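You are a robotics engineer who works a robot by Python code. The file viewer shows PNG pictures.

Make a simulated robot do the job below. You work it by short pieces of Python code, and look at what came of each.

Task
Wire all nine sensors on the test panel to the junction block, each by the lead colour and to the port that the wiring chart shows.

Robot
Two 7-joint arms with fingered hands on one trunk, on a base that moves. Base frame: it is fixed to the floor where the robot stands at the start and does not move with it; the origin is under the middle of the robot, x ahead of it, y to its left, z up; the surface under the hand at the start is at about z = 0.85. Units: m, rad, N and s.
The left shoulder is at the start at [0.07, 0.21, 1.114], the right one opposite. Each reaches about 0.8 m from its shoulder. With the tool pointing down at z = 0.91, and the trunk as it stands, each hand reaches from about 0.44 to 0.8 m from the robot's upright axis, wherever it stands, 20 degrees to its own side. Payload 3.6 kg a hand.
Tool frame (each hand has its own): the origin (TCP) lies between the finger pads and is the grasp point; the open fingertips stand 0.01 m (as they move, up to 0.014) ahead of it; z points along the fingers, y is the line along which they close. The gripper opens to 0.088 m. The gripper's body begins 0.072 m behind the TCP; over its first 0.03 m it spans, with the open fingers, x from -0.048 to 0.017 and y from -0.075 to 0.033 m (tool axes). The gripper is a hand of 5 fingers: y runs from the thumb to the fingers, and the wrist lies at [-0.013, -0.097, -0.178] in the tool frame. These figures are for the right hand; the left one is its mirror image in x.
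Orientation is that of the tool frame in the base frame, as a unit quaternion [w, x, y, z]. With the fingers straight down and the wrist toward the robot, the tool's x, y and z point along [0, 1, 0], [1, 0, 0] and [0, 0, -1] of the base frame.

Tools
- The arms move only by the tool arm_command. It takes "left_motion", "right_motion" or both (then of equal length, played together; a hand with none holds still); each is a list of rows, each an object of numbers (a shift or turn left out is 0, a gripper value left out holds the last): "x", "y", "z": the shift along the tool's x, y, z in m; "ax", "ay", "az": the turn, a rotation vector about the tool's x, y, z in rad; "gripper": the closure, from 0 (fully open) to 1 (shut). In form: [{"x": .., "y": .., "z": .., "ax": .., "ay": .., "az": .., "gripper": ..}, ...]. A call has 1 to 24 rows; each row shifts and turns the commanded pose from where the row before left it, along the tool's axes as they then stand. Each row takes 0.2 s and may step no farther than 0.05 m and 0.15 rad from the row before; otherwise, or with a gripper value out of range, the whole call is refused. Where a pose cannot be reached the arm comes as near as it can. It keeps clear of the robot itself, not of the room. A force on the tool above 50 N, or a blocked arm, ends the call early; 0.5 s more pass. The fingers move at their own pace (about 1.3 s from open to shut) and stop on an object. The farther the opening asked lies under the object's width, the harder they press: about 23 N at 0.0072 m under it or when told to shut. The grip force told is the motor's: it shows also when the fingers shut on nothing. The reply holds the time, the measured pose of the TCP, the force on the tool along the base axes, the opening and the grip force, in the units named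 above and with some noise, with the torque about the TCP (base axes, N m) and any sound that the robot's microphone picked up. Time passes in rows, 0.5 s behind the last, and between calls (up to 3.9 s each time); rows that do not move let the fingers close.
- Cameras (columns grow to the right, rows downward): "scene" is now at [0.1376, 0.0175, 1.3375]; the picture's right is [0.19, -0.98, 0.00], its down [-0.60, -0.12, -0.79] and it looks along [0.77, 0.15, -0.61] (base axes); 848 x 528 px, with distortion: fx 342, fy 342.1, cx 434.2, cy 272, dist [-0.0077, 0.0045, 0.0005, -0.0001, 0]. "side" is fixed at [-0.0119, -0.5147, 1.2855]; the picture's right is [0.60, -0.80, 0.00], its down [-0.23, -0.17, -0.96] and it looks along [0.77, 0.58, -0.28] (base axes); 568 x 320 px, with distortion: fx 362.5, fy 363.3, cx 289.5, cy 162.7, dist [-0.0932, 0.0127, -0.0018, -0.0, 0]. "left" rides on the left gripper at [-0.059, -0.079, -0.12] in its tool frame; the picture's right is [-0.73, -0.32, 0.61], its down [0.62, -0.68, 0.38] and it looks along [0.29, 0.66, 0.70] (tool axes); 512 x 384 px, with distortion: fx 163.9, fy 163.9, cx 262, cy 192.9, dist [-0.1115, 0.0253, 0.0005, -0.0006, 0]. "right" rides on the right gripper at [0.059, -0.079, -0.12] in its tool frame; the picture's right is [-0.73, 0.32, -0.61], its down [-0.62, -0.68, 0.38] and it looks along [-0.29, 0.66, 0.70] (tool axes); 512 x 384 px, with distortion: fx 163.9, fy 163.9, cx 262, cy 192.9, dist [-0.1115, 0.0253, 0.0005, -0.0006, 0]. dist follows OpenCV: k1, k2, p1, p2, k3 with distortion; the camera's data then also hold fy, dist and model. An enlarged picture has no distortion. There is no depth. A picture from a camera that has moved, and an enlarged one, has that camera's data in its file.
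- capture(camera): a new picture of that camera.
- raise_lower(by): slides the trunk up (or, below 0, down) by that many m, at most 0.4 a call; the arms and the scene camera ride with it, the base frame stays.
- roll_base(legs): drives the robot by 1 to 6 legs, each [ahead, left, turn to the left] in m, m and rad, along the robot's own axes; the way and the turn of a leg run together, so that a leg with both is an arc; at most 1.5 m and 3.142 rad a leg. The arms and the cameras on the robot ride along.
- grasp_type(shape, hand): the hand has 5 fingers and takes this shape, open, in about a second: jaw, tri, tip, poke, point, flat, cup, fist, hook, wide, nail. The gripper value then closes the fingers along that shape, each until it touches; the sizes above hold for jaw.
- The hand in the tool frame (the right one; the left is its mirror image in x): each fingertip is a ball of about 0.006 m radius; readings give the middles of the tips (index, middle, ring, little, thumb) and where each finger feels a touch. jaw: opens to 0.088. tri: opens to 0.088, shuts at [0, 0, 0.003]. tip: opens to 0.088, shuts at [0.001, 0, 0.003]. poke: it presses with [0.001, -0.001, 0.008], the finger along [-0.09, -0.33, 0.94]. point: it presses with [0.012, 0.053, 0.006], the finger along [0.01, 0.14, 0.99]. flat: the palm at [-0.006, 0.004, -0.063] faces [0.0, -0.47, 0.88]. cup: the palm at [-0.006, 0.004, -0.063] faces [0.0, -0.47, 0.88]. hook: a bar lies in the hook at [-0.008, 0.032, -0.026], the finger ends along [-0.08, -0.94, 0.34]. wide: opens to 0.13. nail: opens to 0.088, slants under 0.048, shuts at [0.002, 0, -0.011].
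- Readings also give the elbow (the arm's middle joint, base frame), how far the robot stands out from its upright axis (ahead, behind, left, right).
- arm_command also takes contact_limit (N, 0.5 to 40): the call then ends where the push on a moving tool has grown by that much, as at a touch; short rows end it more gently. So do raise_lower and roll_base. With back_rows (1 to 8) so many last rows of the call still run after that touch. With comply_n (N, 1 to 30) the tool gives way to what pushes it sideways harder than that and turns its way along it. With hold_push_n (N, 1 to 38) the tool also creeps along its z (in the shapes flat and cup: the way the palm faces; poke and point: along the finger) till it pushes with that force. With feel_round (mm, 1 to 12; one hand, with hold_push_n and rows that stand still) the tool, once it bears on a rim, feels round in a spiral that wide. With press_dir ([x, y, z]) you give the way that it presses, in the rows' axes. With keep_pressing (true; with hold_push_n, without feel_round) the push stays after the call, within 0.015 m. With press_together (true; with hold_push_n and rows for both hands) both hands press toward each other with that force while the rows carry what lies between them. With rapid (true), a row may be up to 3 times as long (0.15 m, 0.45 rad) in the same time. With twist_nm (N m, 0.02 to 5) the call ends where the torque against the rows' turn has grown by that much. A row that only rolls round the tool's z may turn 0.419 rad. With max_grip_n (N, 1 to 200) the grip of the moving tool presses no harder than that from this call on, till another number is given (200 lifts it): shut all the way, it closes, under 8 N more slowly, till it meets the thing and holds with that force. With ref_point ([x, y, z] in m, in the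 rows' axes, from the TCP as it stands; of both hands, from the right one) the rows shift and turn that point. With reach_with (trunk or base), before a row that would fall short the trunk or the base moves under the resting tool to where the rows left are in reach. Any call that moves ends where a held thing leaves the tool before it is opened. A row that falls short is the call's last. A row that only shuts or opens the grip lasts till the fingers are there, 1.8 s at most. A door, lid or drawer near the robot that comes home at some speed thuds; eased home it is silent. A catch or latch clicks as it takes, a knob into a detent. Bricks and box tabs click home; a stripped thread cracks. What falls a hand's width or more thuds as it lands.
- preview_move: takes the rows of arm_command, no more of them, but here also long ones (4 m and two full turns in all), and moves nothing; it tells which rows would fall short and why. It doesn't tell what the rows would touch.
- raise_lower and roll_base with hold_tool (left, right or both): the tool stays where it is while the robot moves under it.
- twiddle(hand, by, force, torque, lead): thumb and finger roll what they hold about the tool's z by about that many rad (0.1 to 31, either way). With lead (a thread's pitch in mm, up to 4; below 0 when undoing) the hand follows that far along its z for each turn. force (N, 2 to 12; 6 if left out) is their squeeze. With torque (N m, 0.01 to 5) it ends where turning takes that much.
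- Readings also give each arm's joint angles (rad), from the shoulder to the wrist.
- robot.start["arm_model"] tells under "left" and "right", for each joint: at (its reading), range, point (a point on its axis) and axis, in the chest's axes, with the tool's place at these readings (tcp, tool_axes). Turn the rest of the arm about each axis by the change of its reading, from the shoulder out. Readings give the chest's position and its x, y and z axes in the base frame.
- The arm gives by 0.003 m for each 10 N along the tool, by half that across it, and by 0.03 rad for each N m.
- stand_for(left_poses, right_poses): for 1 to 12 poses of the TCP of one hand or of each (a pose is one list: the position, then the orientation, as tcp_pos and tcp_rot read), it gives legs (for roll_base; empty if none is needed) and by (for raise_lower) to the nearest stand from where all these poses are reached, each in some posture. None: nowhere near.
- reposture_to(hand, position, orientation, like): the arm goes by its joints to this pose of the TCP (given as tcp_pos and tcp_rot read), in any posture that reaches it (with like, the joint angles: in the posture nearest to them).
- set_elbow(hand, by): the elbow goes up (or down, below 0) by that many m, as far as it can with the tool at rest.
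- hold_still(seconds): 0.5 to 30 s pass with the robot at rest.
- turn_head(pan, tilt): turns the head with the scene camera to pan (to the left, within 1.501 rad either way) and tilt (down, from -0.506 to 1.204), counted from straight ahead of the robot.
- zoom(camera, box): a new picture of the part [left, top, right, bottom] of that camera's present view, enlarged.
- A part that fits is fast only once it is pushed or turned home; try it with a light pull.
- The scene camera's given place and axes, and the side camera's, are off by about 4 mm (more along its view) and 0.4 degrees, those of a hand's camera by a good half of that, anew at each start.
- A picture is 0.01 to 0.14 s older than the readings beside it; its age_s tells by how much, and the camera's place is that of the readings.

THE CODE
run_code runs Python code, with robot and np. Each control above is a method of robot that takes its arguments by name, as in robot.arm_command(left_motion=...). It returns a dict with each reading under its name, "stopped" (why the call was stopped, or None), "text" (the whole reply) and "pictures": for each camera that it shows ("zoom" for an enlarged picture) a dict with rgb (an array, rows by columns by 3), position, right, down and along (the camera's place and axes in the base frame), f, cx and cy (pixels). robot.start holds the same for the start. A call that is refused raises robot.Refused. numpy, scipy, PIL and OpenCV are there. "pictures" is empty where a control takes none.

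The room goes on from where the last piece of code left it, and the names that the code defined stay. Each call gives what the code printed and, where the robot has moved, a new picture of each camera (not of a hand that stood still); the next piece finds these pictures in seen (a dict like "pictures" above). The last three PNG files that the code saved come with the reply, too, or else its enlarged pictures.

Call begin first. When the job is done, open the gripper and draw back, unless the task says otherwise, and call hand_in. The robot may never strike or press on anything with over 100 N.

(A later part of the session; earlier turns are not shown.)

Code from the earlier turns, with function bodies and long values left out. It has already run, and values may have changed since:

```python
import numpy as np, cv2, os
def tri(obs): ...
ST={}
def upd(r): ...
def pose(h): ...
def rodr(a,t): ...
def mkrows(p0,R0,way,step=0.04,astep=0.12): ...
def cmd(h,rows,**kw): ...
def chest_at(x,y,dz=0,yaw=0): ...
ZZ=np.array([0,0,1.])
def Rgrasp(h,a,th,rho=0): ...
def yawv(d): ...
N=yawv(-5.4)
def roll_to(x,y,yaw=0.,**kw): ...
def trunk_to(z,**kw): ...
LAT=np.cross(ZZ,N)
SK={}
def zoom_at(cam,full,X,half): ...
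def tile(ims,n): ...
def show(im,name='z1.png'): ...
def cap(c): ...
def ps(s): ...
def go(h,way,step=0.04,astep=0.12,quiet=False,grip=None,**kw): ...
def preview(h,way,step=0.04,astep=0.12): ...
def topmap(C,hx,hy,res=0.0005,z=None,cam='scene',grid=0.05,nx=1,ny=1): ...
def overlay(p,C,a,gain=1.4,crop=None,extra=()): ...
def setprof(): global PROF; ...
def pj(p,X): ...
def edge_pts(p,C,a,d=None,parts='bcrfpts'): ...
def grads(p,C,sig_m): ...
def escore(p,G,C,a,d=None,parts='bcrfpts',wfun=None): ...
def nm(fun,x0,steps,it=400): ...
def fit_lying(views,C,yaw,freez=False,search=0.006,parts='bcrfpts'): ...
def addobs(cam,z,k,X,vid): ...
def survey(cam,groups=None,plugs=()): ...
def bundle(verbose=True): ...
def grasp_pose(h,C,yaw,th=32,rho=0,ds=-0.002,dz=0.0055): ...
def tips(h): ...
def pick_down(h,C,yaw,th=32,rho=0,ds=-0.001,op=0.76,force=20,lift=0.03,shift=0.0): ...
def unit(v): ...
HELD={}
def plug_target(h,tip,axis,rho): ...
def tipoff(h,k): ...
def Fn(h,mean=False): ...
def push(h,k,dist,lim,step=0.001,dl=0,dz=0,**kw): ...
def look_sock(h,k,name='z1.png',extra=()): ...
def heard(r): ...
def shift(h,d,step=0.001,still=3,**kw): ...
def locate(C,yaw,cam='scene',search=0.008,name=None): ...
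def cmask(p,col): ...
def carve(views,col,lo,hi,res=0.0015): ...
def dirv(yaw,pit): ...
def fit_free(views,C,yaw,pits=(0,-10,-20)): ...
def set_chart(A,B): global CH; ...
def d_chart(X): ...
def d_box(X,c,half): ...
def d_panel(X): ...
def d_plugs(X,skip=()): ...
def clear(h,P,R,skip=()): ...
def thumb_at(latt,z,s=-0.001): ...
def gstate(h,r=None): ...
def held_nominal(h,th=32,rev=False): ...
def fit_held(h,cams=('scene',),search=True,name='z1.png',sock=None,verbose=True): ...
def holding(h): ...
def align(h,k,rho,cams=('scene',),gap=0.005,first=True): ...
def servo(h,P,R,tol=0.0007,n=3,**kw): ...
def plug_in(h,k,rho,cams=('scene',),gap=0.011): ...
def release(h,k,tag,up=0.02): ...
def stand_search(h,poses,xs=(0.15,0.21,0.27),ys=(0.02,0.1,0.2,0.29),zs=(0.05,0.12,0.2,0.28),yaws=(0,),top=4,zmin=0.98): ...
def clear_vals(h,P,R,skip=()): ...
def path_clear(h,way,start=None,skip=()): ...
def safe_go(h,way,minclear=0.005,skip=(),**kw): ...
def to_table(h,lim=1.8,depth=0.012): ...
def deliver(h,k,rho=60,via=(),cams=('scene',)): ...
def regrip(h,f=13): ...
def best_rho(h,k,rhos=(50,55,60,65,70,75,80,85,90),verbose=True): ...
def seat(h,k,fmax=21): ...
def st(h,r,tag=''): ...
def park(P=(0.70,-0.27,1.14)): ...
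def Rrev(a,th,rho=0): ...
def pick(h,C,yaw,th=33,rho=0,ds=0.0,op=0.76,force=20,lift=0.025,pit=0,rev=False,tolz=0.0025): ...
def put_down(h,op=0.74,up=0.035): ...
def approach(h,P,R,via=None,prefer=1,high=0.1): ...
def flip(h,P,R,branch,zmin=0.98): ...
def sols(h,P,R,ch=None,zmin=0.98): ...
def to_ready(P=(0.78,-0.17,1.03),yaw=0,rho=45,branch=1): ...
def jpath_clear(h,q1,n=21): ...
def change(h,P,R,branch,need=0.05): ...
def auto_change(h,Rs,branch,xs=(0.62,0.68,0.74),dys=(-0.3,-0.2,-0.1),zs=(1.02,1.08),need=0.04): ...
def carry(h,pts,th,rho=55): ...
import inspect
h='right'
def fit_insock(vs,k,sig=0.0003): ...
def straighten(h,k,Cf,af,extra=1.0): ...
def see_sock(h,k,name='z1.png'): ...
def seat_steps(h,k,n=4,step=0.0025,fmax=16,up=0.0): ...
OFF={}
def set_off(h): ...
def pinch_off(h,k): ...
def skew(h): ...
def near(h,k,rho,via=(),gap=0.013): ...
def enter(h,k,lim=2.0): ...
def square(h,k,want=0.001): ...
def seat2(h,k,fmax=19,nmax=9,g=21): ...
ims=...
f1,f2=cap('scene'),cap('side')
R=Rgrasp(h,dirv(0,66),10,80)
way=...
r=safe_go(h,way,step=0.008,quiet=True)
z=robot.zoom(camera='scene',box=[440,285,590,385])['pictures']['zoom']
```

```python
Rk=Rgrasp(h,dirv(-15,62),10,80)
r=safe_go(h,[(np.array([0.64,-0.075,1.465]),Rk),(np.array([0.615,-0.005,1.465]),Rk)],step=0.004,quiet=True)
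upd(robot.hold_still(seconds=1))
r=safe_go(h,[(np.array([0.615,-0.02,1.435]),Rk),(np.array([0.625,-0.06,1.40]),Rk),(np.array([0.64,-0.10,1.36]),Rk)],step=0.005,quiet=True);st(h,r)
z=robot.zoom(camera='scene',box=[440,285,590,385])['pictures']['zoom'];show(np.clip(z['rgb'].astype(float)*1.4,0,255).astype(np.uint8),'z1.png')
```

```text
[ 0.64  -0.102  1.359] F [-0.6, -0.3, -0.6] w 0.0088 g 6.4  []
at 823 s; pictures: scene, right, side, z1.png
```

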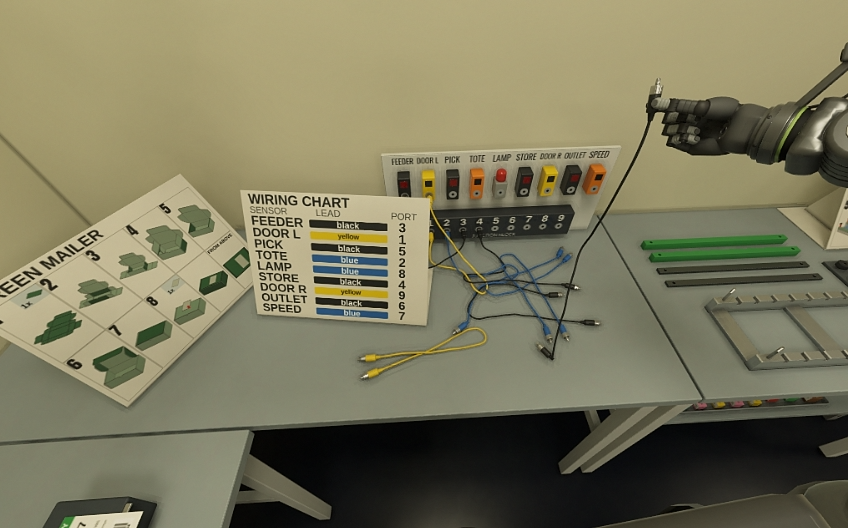

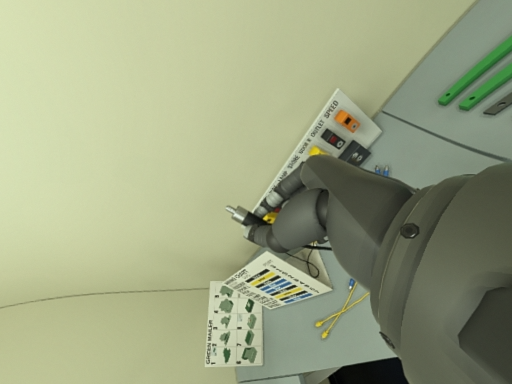

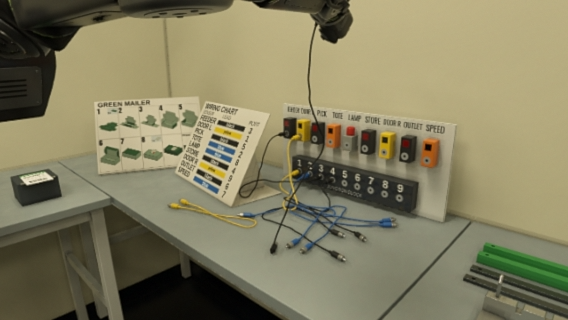

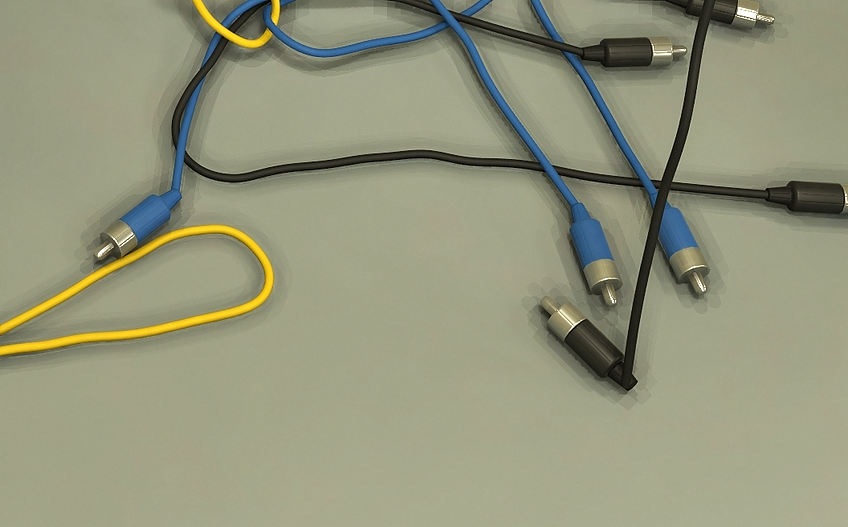

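```python
o=fit_held(h,('scene',),name='z1.png')
H0=HELD[h]
for th in (10,18,26):
    held_nominal(h,th);print(th,best_rho(h,'PICK',rhos=(30,40,50,60,70,80)))
    for rho in (40,60):
        P,R=plug_target(h,SK['PICK']+N*0.013,N,rho);print('   ',rho,ps(sols(h,P,R,chest_at(0.27,0.27,0.2,0))))
HELD[h]=H0
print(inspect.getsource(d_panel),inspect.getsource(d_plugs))
```

```text
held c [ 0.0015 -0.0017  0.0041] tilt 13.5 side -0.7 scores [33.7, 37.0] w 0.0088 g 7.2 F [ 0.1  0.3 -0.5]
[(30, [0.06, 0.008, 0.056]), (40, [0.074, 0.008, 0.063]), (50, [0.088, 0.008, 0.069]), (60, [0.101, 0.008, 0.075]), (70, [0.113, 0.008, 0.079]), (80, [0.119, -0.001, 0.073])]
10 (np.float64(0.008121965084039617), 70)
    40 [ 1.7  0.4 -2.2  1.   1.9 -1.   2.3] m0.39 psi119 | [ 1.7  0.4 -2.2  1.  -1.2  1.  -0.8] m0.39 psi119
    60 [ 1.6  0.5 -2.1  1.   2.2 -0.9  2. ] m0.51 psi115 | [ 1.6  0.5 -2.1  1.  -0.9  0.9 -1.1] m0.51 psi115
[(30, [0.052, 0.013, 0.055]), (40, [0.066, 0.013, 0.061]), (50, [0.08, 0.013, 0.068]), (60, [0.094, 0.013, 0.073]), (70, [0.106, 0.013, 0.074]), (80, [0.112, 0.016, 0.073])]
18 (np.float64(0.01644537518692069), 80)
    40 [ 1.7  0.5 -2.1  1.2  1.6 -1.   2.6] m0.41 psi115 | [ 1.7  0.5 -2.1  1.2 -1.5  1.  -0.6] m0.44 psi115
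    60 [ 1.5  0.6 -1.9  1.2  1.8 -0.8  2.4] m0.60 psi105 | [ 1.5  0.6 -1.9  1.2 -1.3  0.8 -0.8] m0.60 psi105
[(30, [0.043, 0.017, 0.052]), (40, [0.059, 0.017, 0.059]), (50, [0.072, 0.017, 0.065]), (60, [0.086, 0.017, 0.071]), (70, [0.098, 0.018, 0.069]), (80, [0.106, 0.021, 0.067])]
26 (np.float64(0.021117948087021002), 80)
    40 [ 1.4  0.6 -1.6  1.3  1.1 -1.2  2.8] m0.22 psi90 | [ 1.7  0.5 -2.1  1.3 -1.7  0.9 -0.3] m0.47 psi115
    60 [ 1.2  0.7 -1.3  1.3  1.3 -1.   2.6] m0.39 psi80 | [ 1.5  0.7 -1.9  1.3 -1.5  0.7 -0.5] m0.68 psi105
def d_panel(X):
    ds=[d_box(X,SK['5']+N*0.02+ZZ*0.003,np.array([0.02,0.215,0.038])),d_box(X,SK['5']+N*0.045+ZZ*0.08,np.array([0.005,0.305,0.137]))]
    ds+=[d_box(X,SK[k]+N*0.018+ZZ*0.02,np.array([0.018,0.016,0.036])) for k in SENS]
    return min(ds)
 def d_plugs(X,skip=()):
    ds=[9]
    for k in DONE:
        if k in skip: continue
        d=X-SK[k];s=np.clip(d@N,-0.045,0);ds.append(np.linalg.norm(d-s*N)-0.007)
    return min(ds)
at 823 s; pictures: scene, side, z1.png
```

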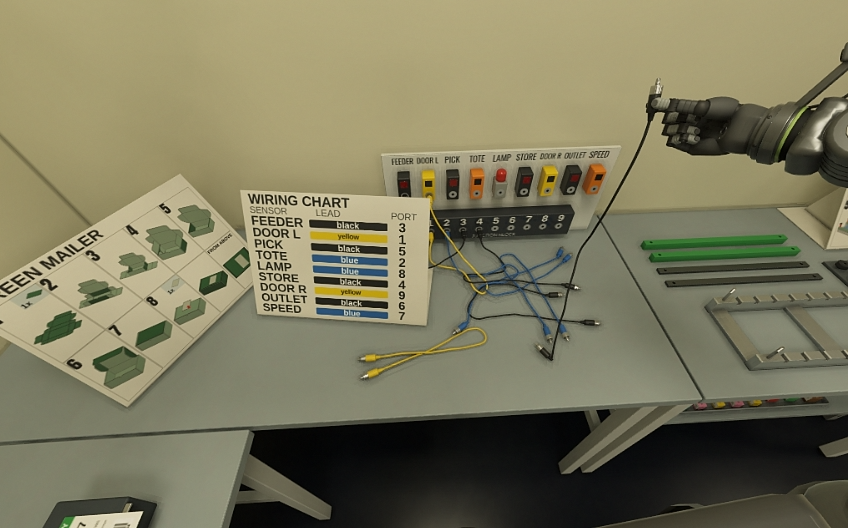

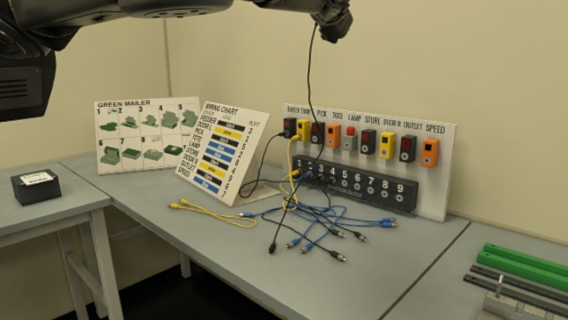

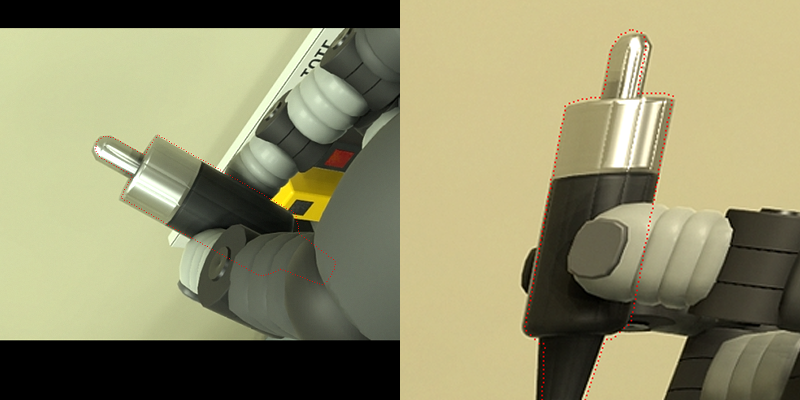

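```python
ok=carry(h,[((0.72,-0.16,1.29),-20,50),((0.79,-0.16,1.19),-15,35)],13,72)
if ok:
    r=roll_to(0.26,0.27,0.0,hold_tool='right');st(h,r)
    r=trunk_to(1.31,hold_tool='right');st(h,r)
    ok=carry(h,[((0.83,-0.06,1.10),0,20),((0.86,0.05,1.05),5,8)],13,62)
print(ok,ST['right_joint angles'])
o=fit_held(h,('scene',),name='z1.png')
```

```text
[ 0.721 -0.158  1.29 ] F [0.1, 0.9, -0.6] w 0.0089 g 7.2  []
 [ 0.789 -0.16   1.191] F [0.8, -0.1, -0.8] w 0.0098 g 6.5  []
base [0.2645 0.2701 0.001 ] chest [0.2664, 0.27, 1.3458] None
 [ 0.79  -0.161  1.191] F [-0.1, -0.6, -0.3] w 0.0102 g 7.1  []
chest [0.2657, 0.27, 1.3102] None
 [ 0.79  -0.16   1.192] F [-0.1, -0.3, 0.6] w 0.0101 g 6.3  []
 [ 0.831 -0.059  1.099] F [0.2, 0.4, -0.3] w 0.0101 g 6.3  []
 [0.858 0.05  1.051] F [1.2, 0.2, -0.8] w 0.0101 g 6.7  []
True [0.904, 0.876, -0.883, 1.475, 1.452, -1.218, 2.025]
held c [-0.0003 -0.0008  0.0034] tilt 13.1 side -1.8 scores [34.9, 30.0] w 0.0101 g 6.5 F [ 0.2  0.  -0. ]
at 838 s; pictures: scene, right, left, side, z1.png
```

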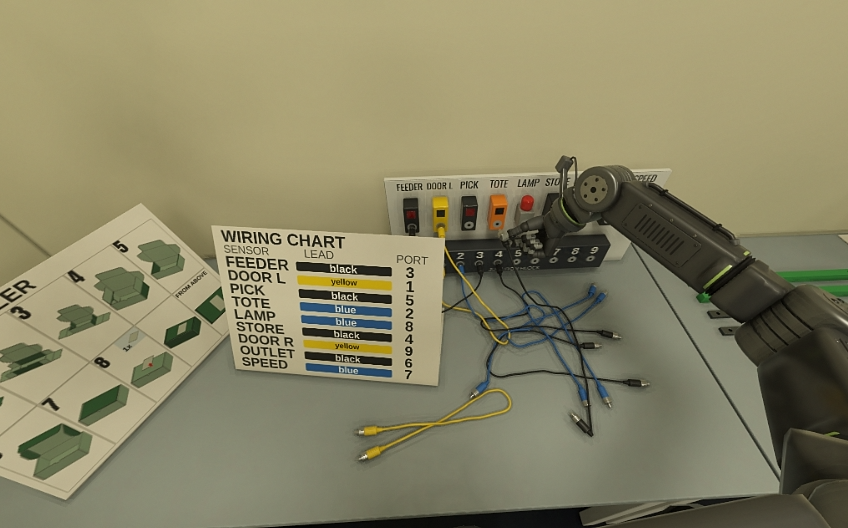

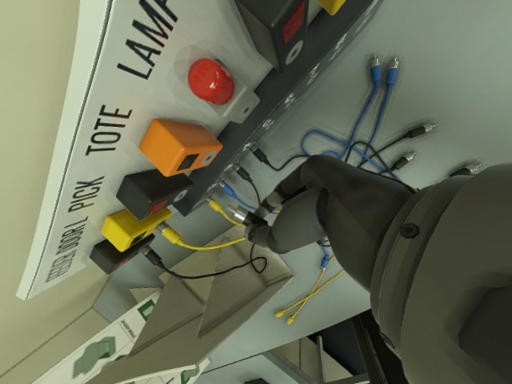

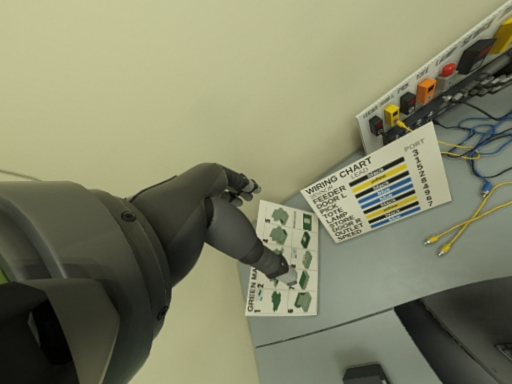

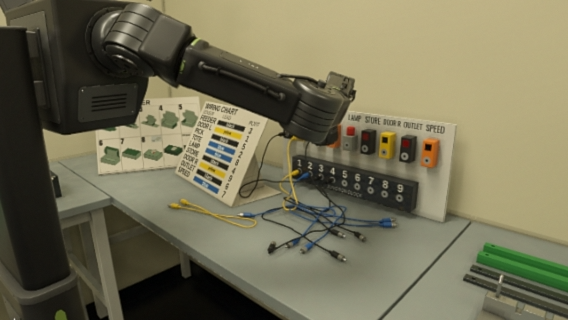

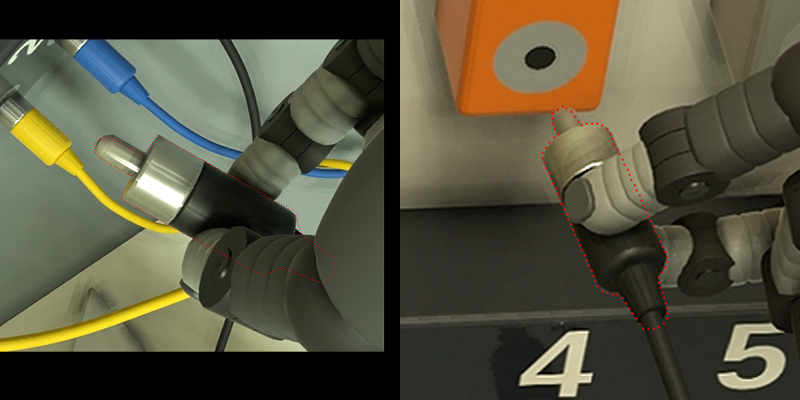

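```python
def aim(h,k,rho,cams=('scene',)):
    o=fit_held(h,cams,sock=k)
    if o['score'][0]<22 or not holding(h): print('bad fit');return False
    P,R1=plug_target(h,SK[k]-N*0.005,N,rho);c=clear_vals(h,P+N*0.016,R1);print('  ',clear(h,P+N*0.016,R1))
    pv=preview(h,[(P,R1),(P+N*0.022,R1)])
    if c.min()<0.002 or 'fall short' in pv: print('no room',pv[:300]);return False
    r=servo(h,P,R1,contact_limit=4)
    if r['stopped']: return False
    o=fit_held(h,cams,sock=k,search=False);s=set_off(h);print('  pinch at s=%.1f off %s skew %.1f'%(s*1000,np.round(OFF[h]*1000,1),skew(h)*1000))
    d=tipoff(h,k);return o['score'][0]>22 and np.hypot(d[1],d[2])<0.004
ok=near(h,'PICK',60) and aim(h,'PICK',60);print(ok,ST['right_joint angles'])
```

```text
held c [ 0.0003 -0.0002  0.0034] tilt 13.0 side -2.2 scores [36.5, 18.6] w 0.0101 g 7.0 F [ 0.1  0.3 -0.3]
   tip-socket mm: along -12.9 lat 0.3 z -0.7; axis lat 0.4 up 0.6 deg; socket seen scene(-0.0,-0.3)
   chart 0.112(5) panel 0.013(8) plugs 0.075(7) table 0.151(9)
held c [0.0014 0.0009 0.0024] tilt 12.3 side -3.9 scores [39.3, 18.1] w 0.0096 g 6.5 F [-0.3  0.  -0.2]
   tip-socket mm: along -5.6 lat 0.1 z 0.6; axis lat 0.1 up 1.3 deg; socket seen scene(0.0,-0.0)
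  pinch at s=0.1 off [-0.2 -2.2  0.3] skew -1.0
True [1.124, 0.635, -1.143, 1.201, 1.426, -1.239, 2.32]
at 843 s; pictures: scene, right, side, z1.png
```

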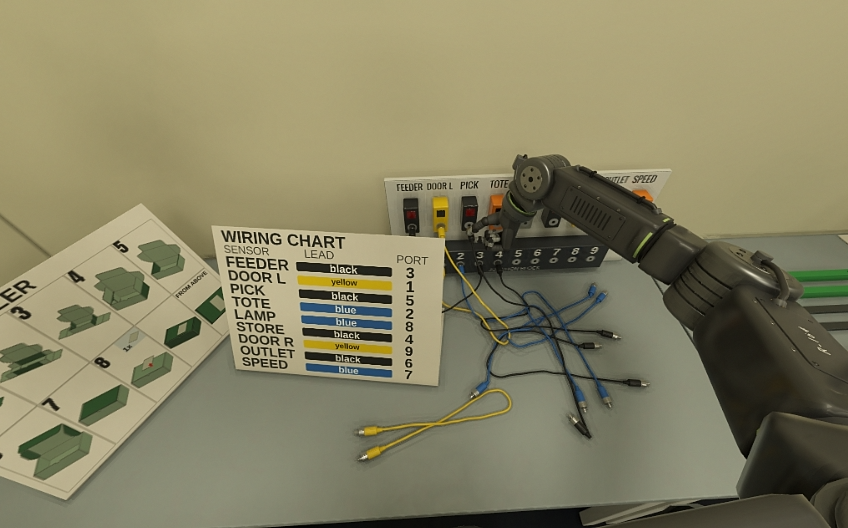

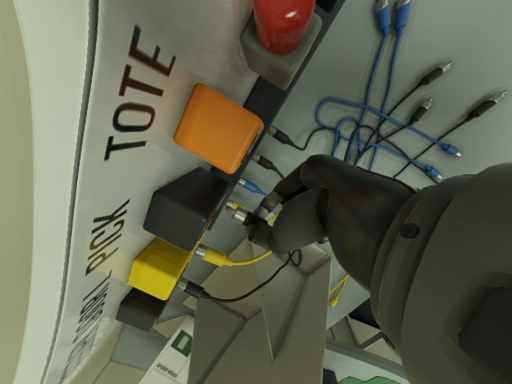

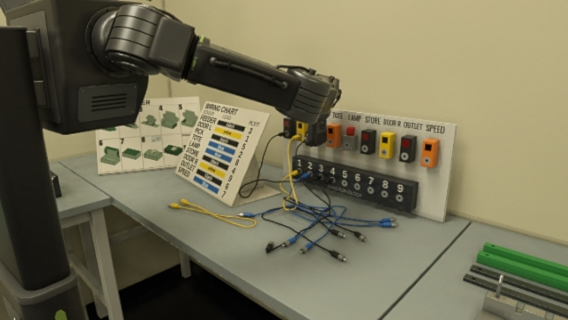

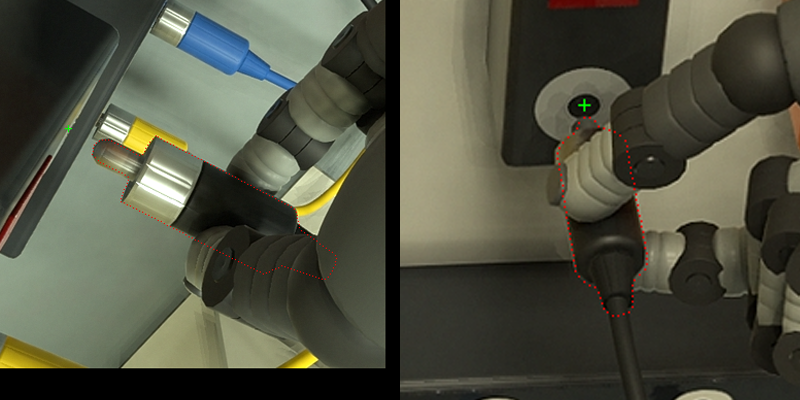

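```python
def set_off(h):
    c,a=HELD[h];ft=np.array(ST[h+'_fingertips']);d=(ft[0]+ft[4])/2-c;o=d-a*(d@a);o[1]=np.clip(o[1],-0.0011,0.0005);OFF[h]=o;return d@a
set_off(h)
ok=enter(h,'PICK');print(ok,np.round(pinch_off(h,'PICK')*1000,1))
Cf,af,x=see_sock(h,'PICK')
```

```text
enter [ 0.6 -0.1  0.4] [-0.  -0.4 -0.6] []
  enter [ 0.7 -1.5 -0.4] [-0.7 -0.4  0.1] []
  enter [3.9 1.4 1.9] [-2.3 -0.1 -0.2] []
True [-27.6   1.7   2. ]
in socket: depth 2.8 mm, yaw off -2.2, pitch -2.1, off 0.9 0.0 score 57
  tips on plug [array([ 0.7, -4.1, -7.1]), array([ 0.1,  5.3, 10.5])]
at 848 s; pictures: scene, right, side, z1.png
```

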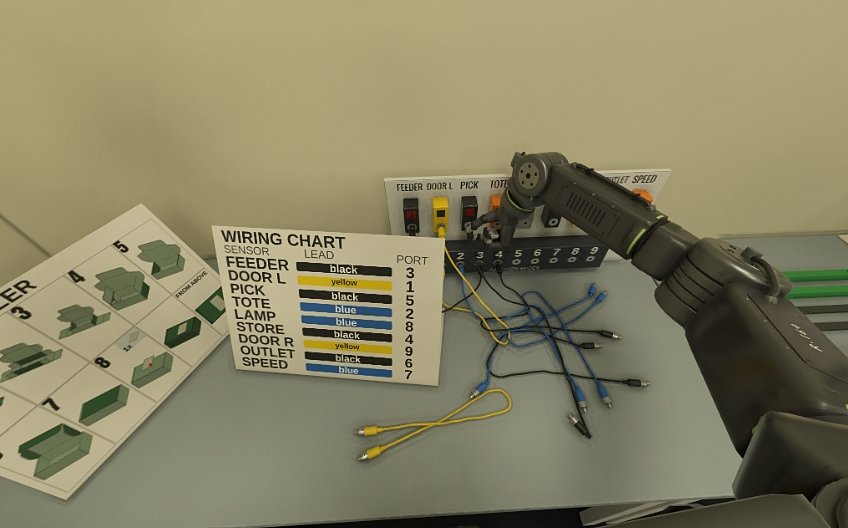

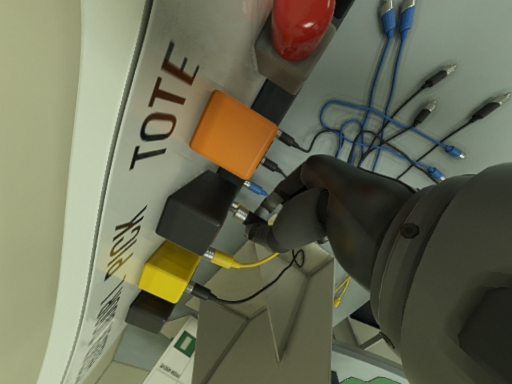

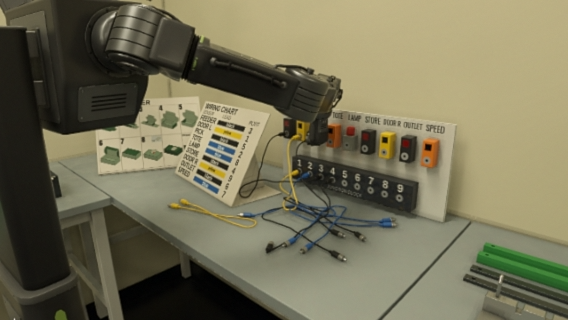

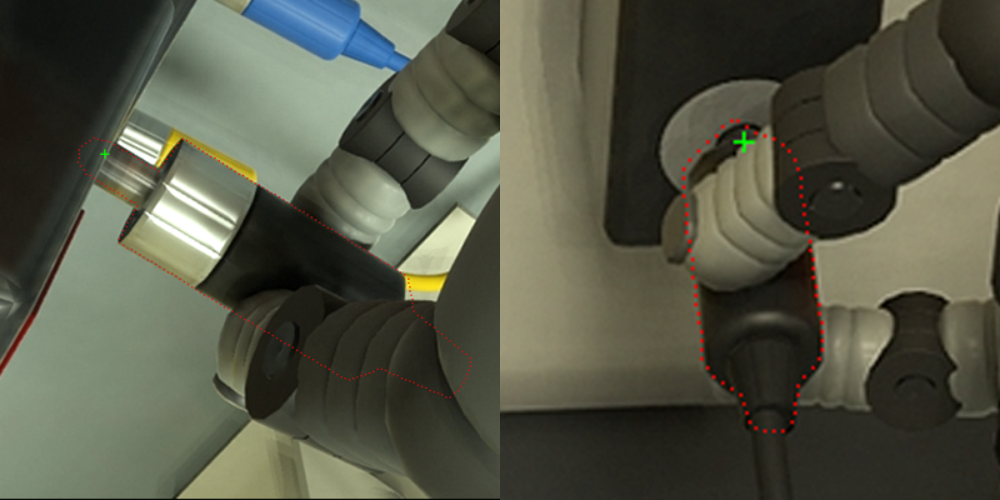

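```python
def pivot(h,k,th):
    p,R=pose(h);pc=tips(h)[[0,4]].mean(0);n=R.T@N;t0=np.arctan2(n[2],n[0]);d=np.radians(th)-t0
    R1=R@rodr([0,1,0],d);P1=pc+R1@R.T@(p-pc);n1=R1.T@N
    print('pivot %.1f -> %.1f'%(np.degrees(t0),np.degrees(np.arctan2(n1[2],n1[0]))),clear(h,P1+N*0.012,R1))
    pv=preview(h,[(P1,R1),(P1+N*0.016,R1)])
    if clear_vals(h,P1+N*0.012,R1).min()<0.002 or 'fall short' in pv: print('not done',pv[:200]);return False
    r=cmd(h,mkrows(p,R,[(P1,R1)],0.001,0.025)+[{},{}]);print('  ',Fn(h,True),np.round(pinch_off(h,k)*1000,1),'skew %.1f'%(skew(h)*1000));return True
d=pinch_off(h,'PICK');shift(h,-(LAT*d[1]+ZZ*d[2])*0.7,still=1)
if pivot(h,'PICK',21):
    Cf,af,x=see_sock(h,'PICK')
    if x[0]>0.0015 and abs(x[1])<7 and abs(x[2])<7:
        ok=seat2(h,'PICK');print(ok)
        if ok: show(release(h,'PICK','KB'),'z2.png')
        else: Cf,af,x=see_sock(h,'PICK')
```

```text
pivot 12.9 -> 21.0 chart 0.101(5) panel 0.015(8) plugs 0.070(10) table 0.149(9)
   [-1.   0.4 -0.2] [-28.3   0.5  -0.4] skew -0.8
in socket: depth 2.4 mm, yaw off -1.2, pitch 1.5, off 0.3 0.1 score 55
  tips on plug [array([-0.3, -4.4, -8.2]), array([ 0.7,  5.4, 10.3])]
  grip [-27.1  -0.3  -0.4] [-1.5  0.4  0.2] skew -0.8 g 9.6
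  seat [-26.1  -1.2   1. ] [-3.9 -0.  -0.2] skew -1.4 w 0.0079 g 20.6 []  
  seat [-25.6  -1.3  -2.1] [-5.5 -0.2  0. ] skew 0.4 w 0.0075 g 21.1 []  
  seat [-24.9  -0.2   0.1] [-7.6 -0.7 -1.5] skew 0.4 w 0.0072 g 20.9 []  
  seat [-23.7   0.3  -0.8] [-10.9  -0.3  -0.7] skew -0.5 w 0.0077 g 20.7 []  
  seat [-20.5  -0.9   0.1] [-9.5 -0.7 -0.9] skew -0.6 w 0.0077 g 21.4 ['heard: snap']  
True
pull test [(np.float64(9.6), -4.5, []), (np.float64(10.3), -2.1, []), (np.float64(7.8), 2.6, [])]
at 868 s; pictures: scene, right, side, z1.png, z2.png
```

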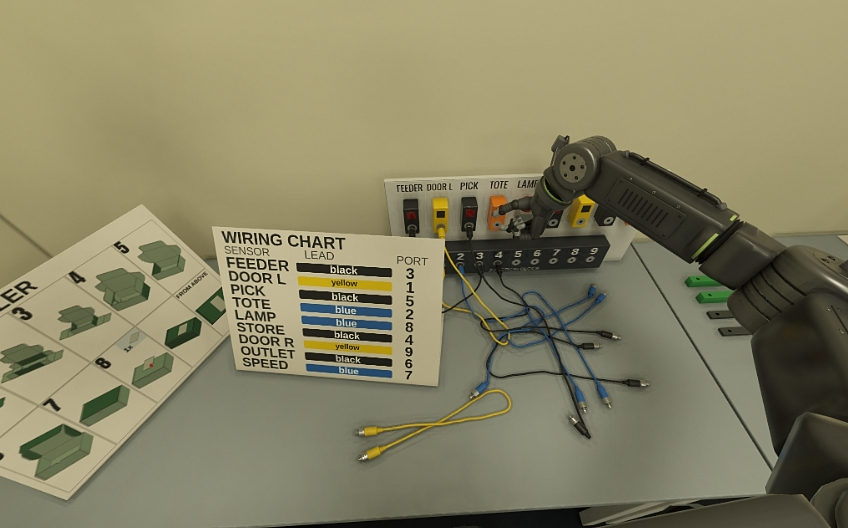

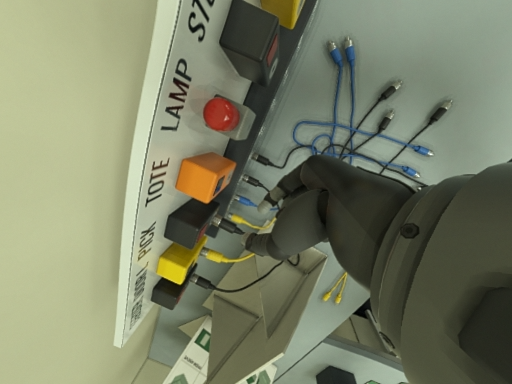

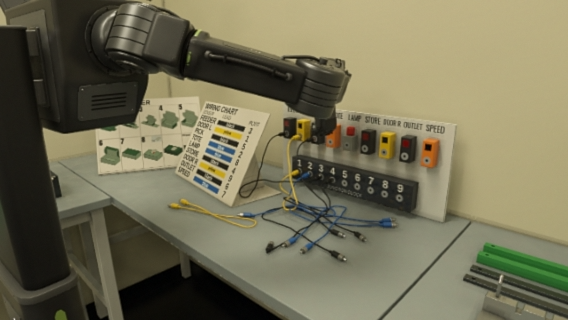

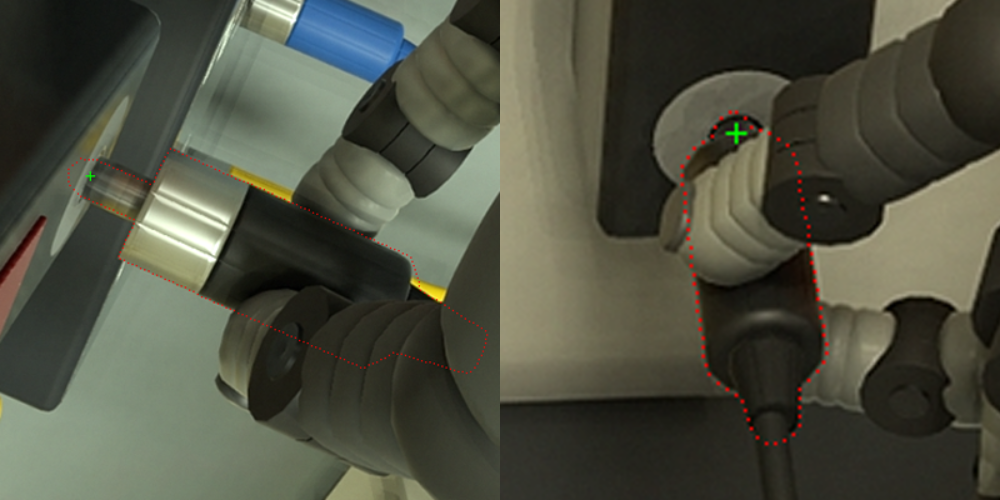

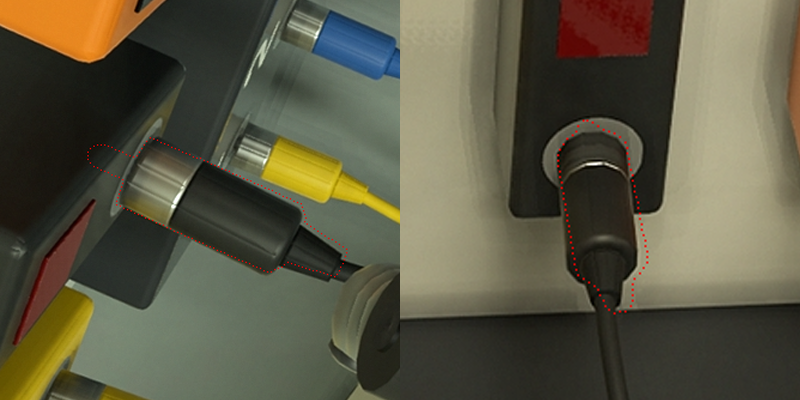

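```python
Cb,yb,s,im=locate([0.555,-0.035],25,search=0.015)
z=zoom_at('scene',cap('scene'),np.array([0.57,-0.05,0.87]),0.08);z2=zoom_at('side',cap('side'),np.array([0.57,-0.05,0.87]),0.08)
show(tile([im,cv2.resize(z['rgb'],(400,400)),cv2.resize(z2['rgb'],(400,400))],3),'z1.png')
Rg=Rgrasp('right',yawv(yb+3),31,0);Pg=Cb-Rg@np.array([0,0,0.0026])
for bx in (-0.1,-0.05,0.0,0.1):
  for by in (0.15,0.29):
    print(bx,by,[ps(sols(h,Pg,Rg,chest_at(bx,by,dz,0))) for dz in (0.12,0.25)])
```

```text
plug scene [ 0.5503 -0.0307] yaw 28.7 score 37
-0.1 0.15 ['[ 1.3  0.5 -1.9  1.4  0.5 -1.1  2.6] m0.35 psi105 | [ 1.5  0.4 -2.2  1.4 -2.5  1.  -0.4] m0.33 psi119', '[ 0.6  0.2 -0.8  0.8 -0.3 -0.8  2.1] m0.56 psi40 | [ 1.1  0.2 -2.3  0.8 -2.6  0.7 -0.3] m0.25 psi125']
-0.1 0.29 ['[ 1.2  0.8 -1.8  1.3  0.5 -0.8  2.4] m0.58 psi105 | [ 1.5  0.7 -2.3  1.3 -2.6  0.7 -0.4] m0.25 psi125', '[ 0.6  0.4 -0.7  0.8 -0.1 -0.6  1.9] m0.52 psi50 | [ 1.2  0.4 -2.4  0.8 -2.7  0.5 -0.2] m0.16 psi140']
-0.05 0.15 ['[ 1.3  0.6 -2.   1.6  0.4 -1.2  2.7] m0.23 psi105 | [ 1.5  0.5 -2.3  1.6 -2.6  1.1 -0.2] m0.24 psi119', '[ 0.4  0.3 -0.7  1.1 -0.3 -0.9  2. ] m0.48 psi35 | [ 1.2  0.3 -2.4  1.1 -2.7  0.9 -0. ] m0.15 psi130']
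-0.05 0.29 ['[ 1.2  0.9 -1.8  1.6  0.3 -0.9  2.5] m0.48 psi105 | [ 1.6  0.8 -2.4  1.6 -2.7  0.8 -0.2] m0.12 psi130', '[ 0.4  0.5 -0.7  1.1 -0.1 -0.7  2. ] m0.69 psi55 | none']
0.0 0.15 ['[ 1.3  0.7 -2.   1.8  0.4 -1.3  2.8] m0.11 psi105 | [ 1.5  0.6 -2.3  1.8 -2.7  1.2 -0.1] m0.17 psi119', '[ 0.3  0.3 -0.7  1.4 -0.4 -1.   2.1] m0.40 psi35 | [ 0.3  0.3 -0.7  1.4  2.8  1.  -1.1] m0.09 psi35']
0.0 0.29 ['[ 1.2  1.  -1.8  1.8  0.3 -1.   2.6] m0.40 psi105 | [ 1.7  0.9 -2.5  1.8 -2.9  0.9 -0.2] m0.01 psi130', '[ 0.3  0.6 -0.7  1.4 -0.1 -0.8  2.1] m0.62 psi59 | none']
0.1 0.15 ['[ 1.6  0.5 -2.6  2.1  0.4 -1.4 -2.9] m-0.00 psi130 | [ 1.6  0.5 -2.6  2.1 -2.8  1.4  0.2] m-0.00 psi130', '[ 0.2  0.6 -1.1  1.7 -0.3 -1.2  2.4] m0.18 psi55 | [ 0.2  0.6 -1.1  1.7  2.8  1.2 -0.7] m0.07 psi55']
0.1 0.29 ['[ 1.2  1.2 -2.   2.1  0.1 -1.2  2.7] m0.26 psi110 | none', '[ 0.3  1.  -1.1  1.7 -0.2 -1.   2.6] m0.43 psi90 | none']
at 868 s; pictures: z1.png
```

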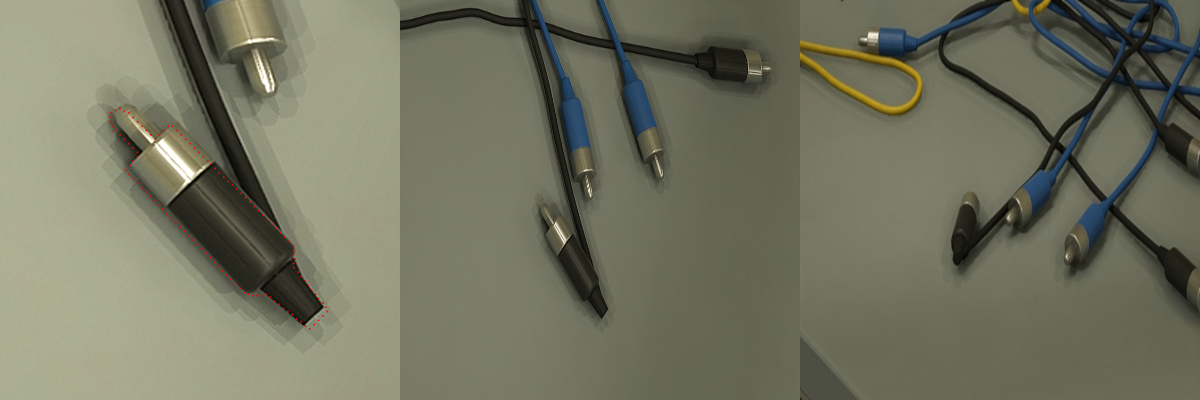

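```python
p,R=pose(h);r=go(h,[(p-N*0.05+ZZ*0.03-LAT*0.03,R)],quiet=True)
roll_to(0.0,0.27,0.0);trunk_to(1.34);print(pose(h)[0],ST['right_joint angles'])
Rg=Rgrasp('right',yawv(yb),20,0);Pg=Cb+yawv(yb)*0.014-Rg@np.array([0,0,0.0026])
print(ps(sols(h,Pg,Rg)))
r=safe_go(h,[(Pg+ZZ*0.15,Rg),(Pg+ZZ*0.035,Rg)],grip=0.8)
if r:
    vs=[zoom_at(c,cap(c),Cb,0.045) for c in ('right','scene')]
    show(tile([overlay(v,Cb,yawv(yb),crop=0.05) for v in vs],2),'z1.png')
```

```text
base [-0.0008  0.2665  0.001 ] chest [0.0006, 0.2706, 1.3097] None
chest [0.0023, 0.2693, 1.3402] None
[0.5751 0.031  1.1375] [1.161, 1.051, -1.134, 1.707, 1.484, -1.237, 2.569]
[ 1.1  0.7 -2.   1.4  0.4 -1.   2.6] m0.39 psi110 | [ 1.3  0.6 -2.3  1.4 -2.7  0.9 -0.4] m0.21 psi125
t=875.4 stopped=None
 right pos [ 0.5608 -0.0246  0.8941] F [0.4, 0.0, -0.8] T [-0.01, 0.0, 0.0] w 0.0165 g 0.0 q [ 0.99  0.81 -1.66  1.53  0.34 -1.15  2.42] elb [ 0.26 -0.14  1.21]
 EX: right joints allow a turn about the tool's z of: [1.396, -1.396]
  err 0.0010 m 0.006 rad
at 875 s; pictures: scene, right, left, side, z1.png
```

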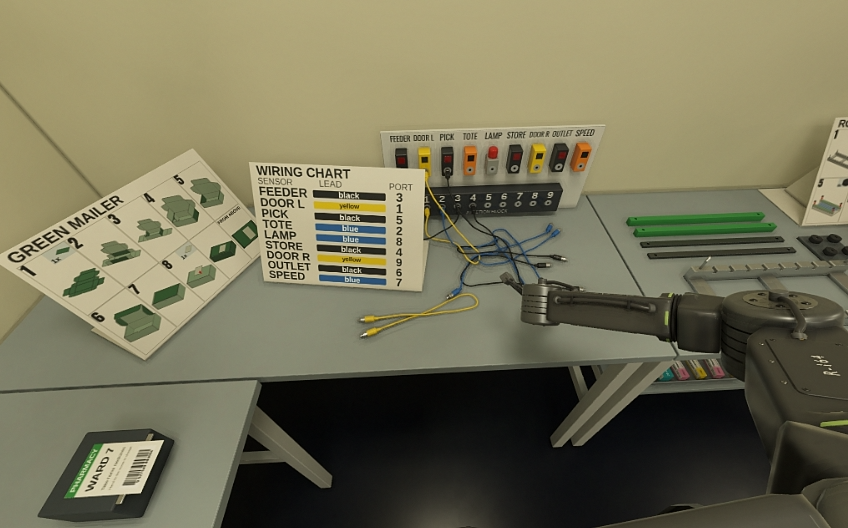

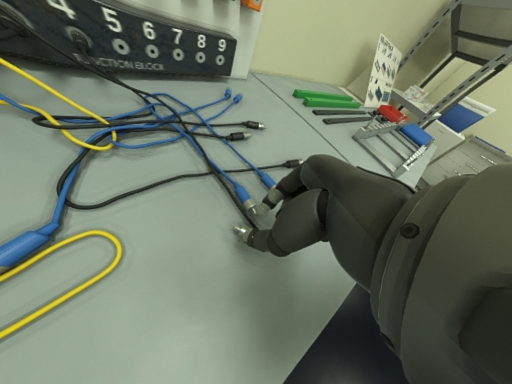

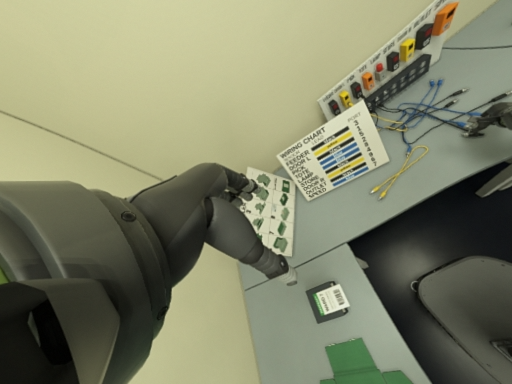

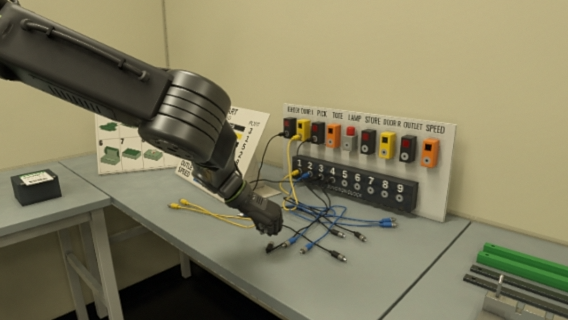

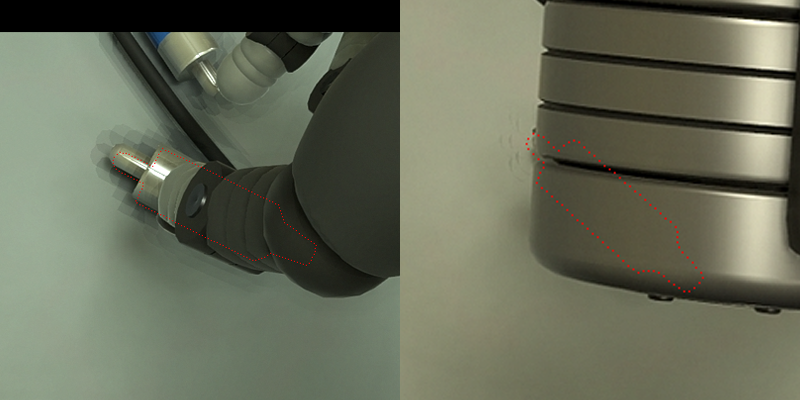

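```python
Cc=Cb+yawv(yb)*0.014+yawv(yb+90)*0.0012
ok=pick(h,Cc,yb,th=20,force=10,op=0.79,lift=0.003,tolz=0.004);print(ok)
z0=zoom_at('right',cap('right'),Cb,0.045)['rgb']
if ok:
    way=[(np.array([0.558,-0.005,0.863]),Rgrasp(h,yawv(60),20,0)),(np.array([0.548,0.02,0.863]),Rgrasp(h,yawv(95),20,0)),(np.array([0.535,0.04,0.863]),Rgrasp(h,yawv(130),20,0))]
    r=safe_go(h,way,step=0.01,astep=0.1);gstate(h,r)
    z1=zoom_at('right',cap('right'),pose(h)[0],0.045)['rgb']
    show(tile([z0,z1],2),'z1.png')
```

```text
down: tips z [0.8591 0.8595] mid-plug mm (along,lat,z) [-0.2 -0.6  2.3] F [0.3, 0.3, 2.7] touch None
w 0.0059 g 10.1 F [-0.2, -0.1, 2.0] tips [[0.0001, 0.0102, 0.004], [-0.0073, -0.0028, -0.0463], [-0.0002, -0.0097, 0.0027]] touch [[-0.0005, 0.0072, 0.0042], None, [0.0, -0.0056, 0.0028]]
True
t=887.9 stopped=stopped in row 20 (right hand): the held thing left the tool; the commanded pose is now the measured one
 right pos [0.5364 0.0371 0.8628] F [-0.3, -0.5, -0.2] T [-0.04, -0.03, -0.02] w 0.0000 g 5.4 q [ 1.25  0.66 -2.25  1.    0.03  0.52  1.77] elb [ 0.31 -0.11  1.24]
 EX: right joints allow a turn about the tool's z of: [0.524, -0.349] | stopped in row 20 (right hand): the held thing left the tool; the commanded pose is now the measured one
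  err 0.0032 m 0.034 rad
w 0.0000 g 5.4 F [-0.3, -0.5, -0.2] tips [[0.0022, 0.004, 0.0033], [-0.0071, -0.0024, -0.0411], [-0.0004, -0.0055, 0.0025]] touch None
at 888 s; pictures: scene, right, side, z1.png
```

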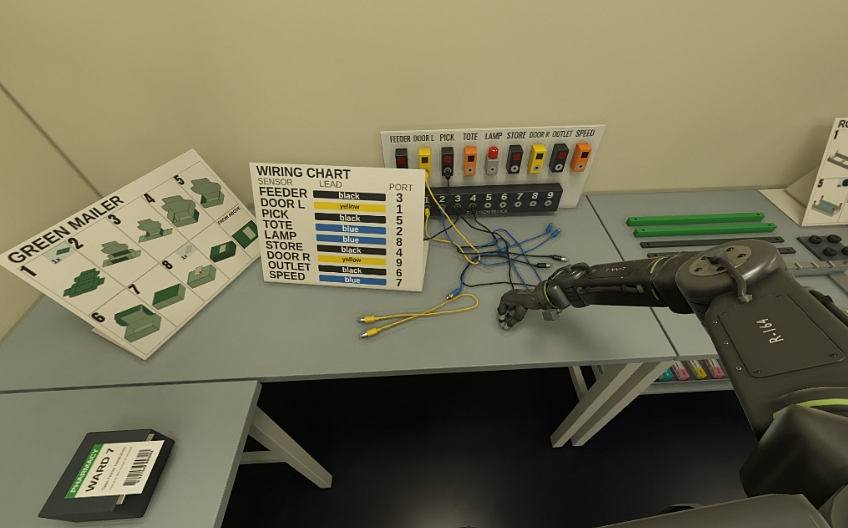

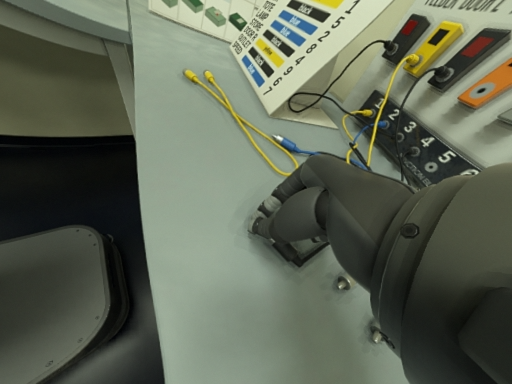

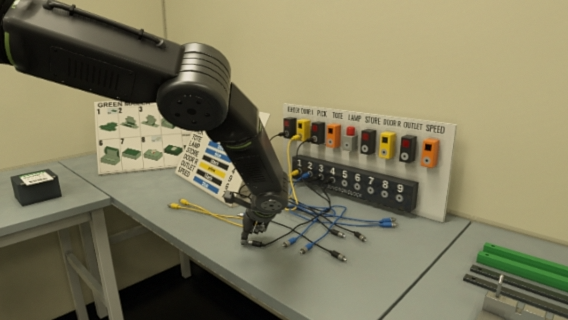

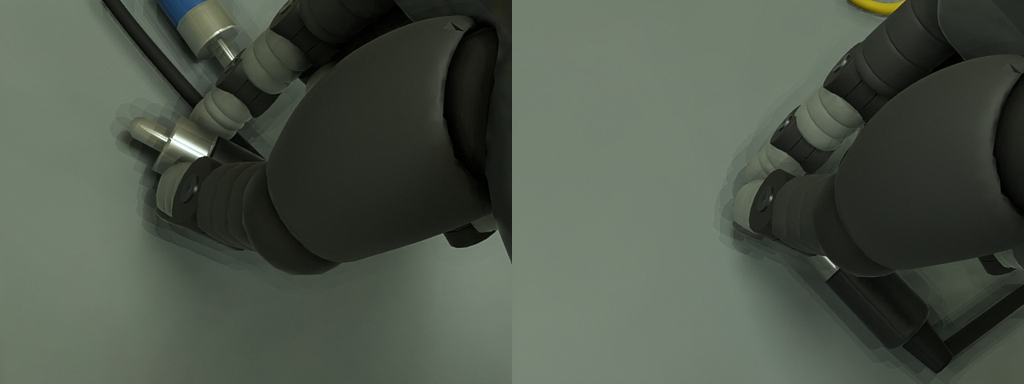

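```python
p,R=pose(h);r=go(h,[(p+ZZ*0.05,R)],quiet=True,grip=0.76,step=0.015)
r=safe_go(h,[(np.array([0.60,-0.06,1.0]),Rgrasp(h,yawv(90),31,0))],quiet=True)
im=topmap([0.58,0.0],0.10,0.14,res=0.0004);show(im,'z1.png')
```

```text
at 891 s; pictures: scene, right, side, z1.png
```

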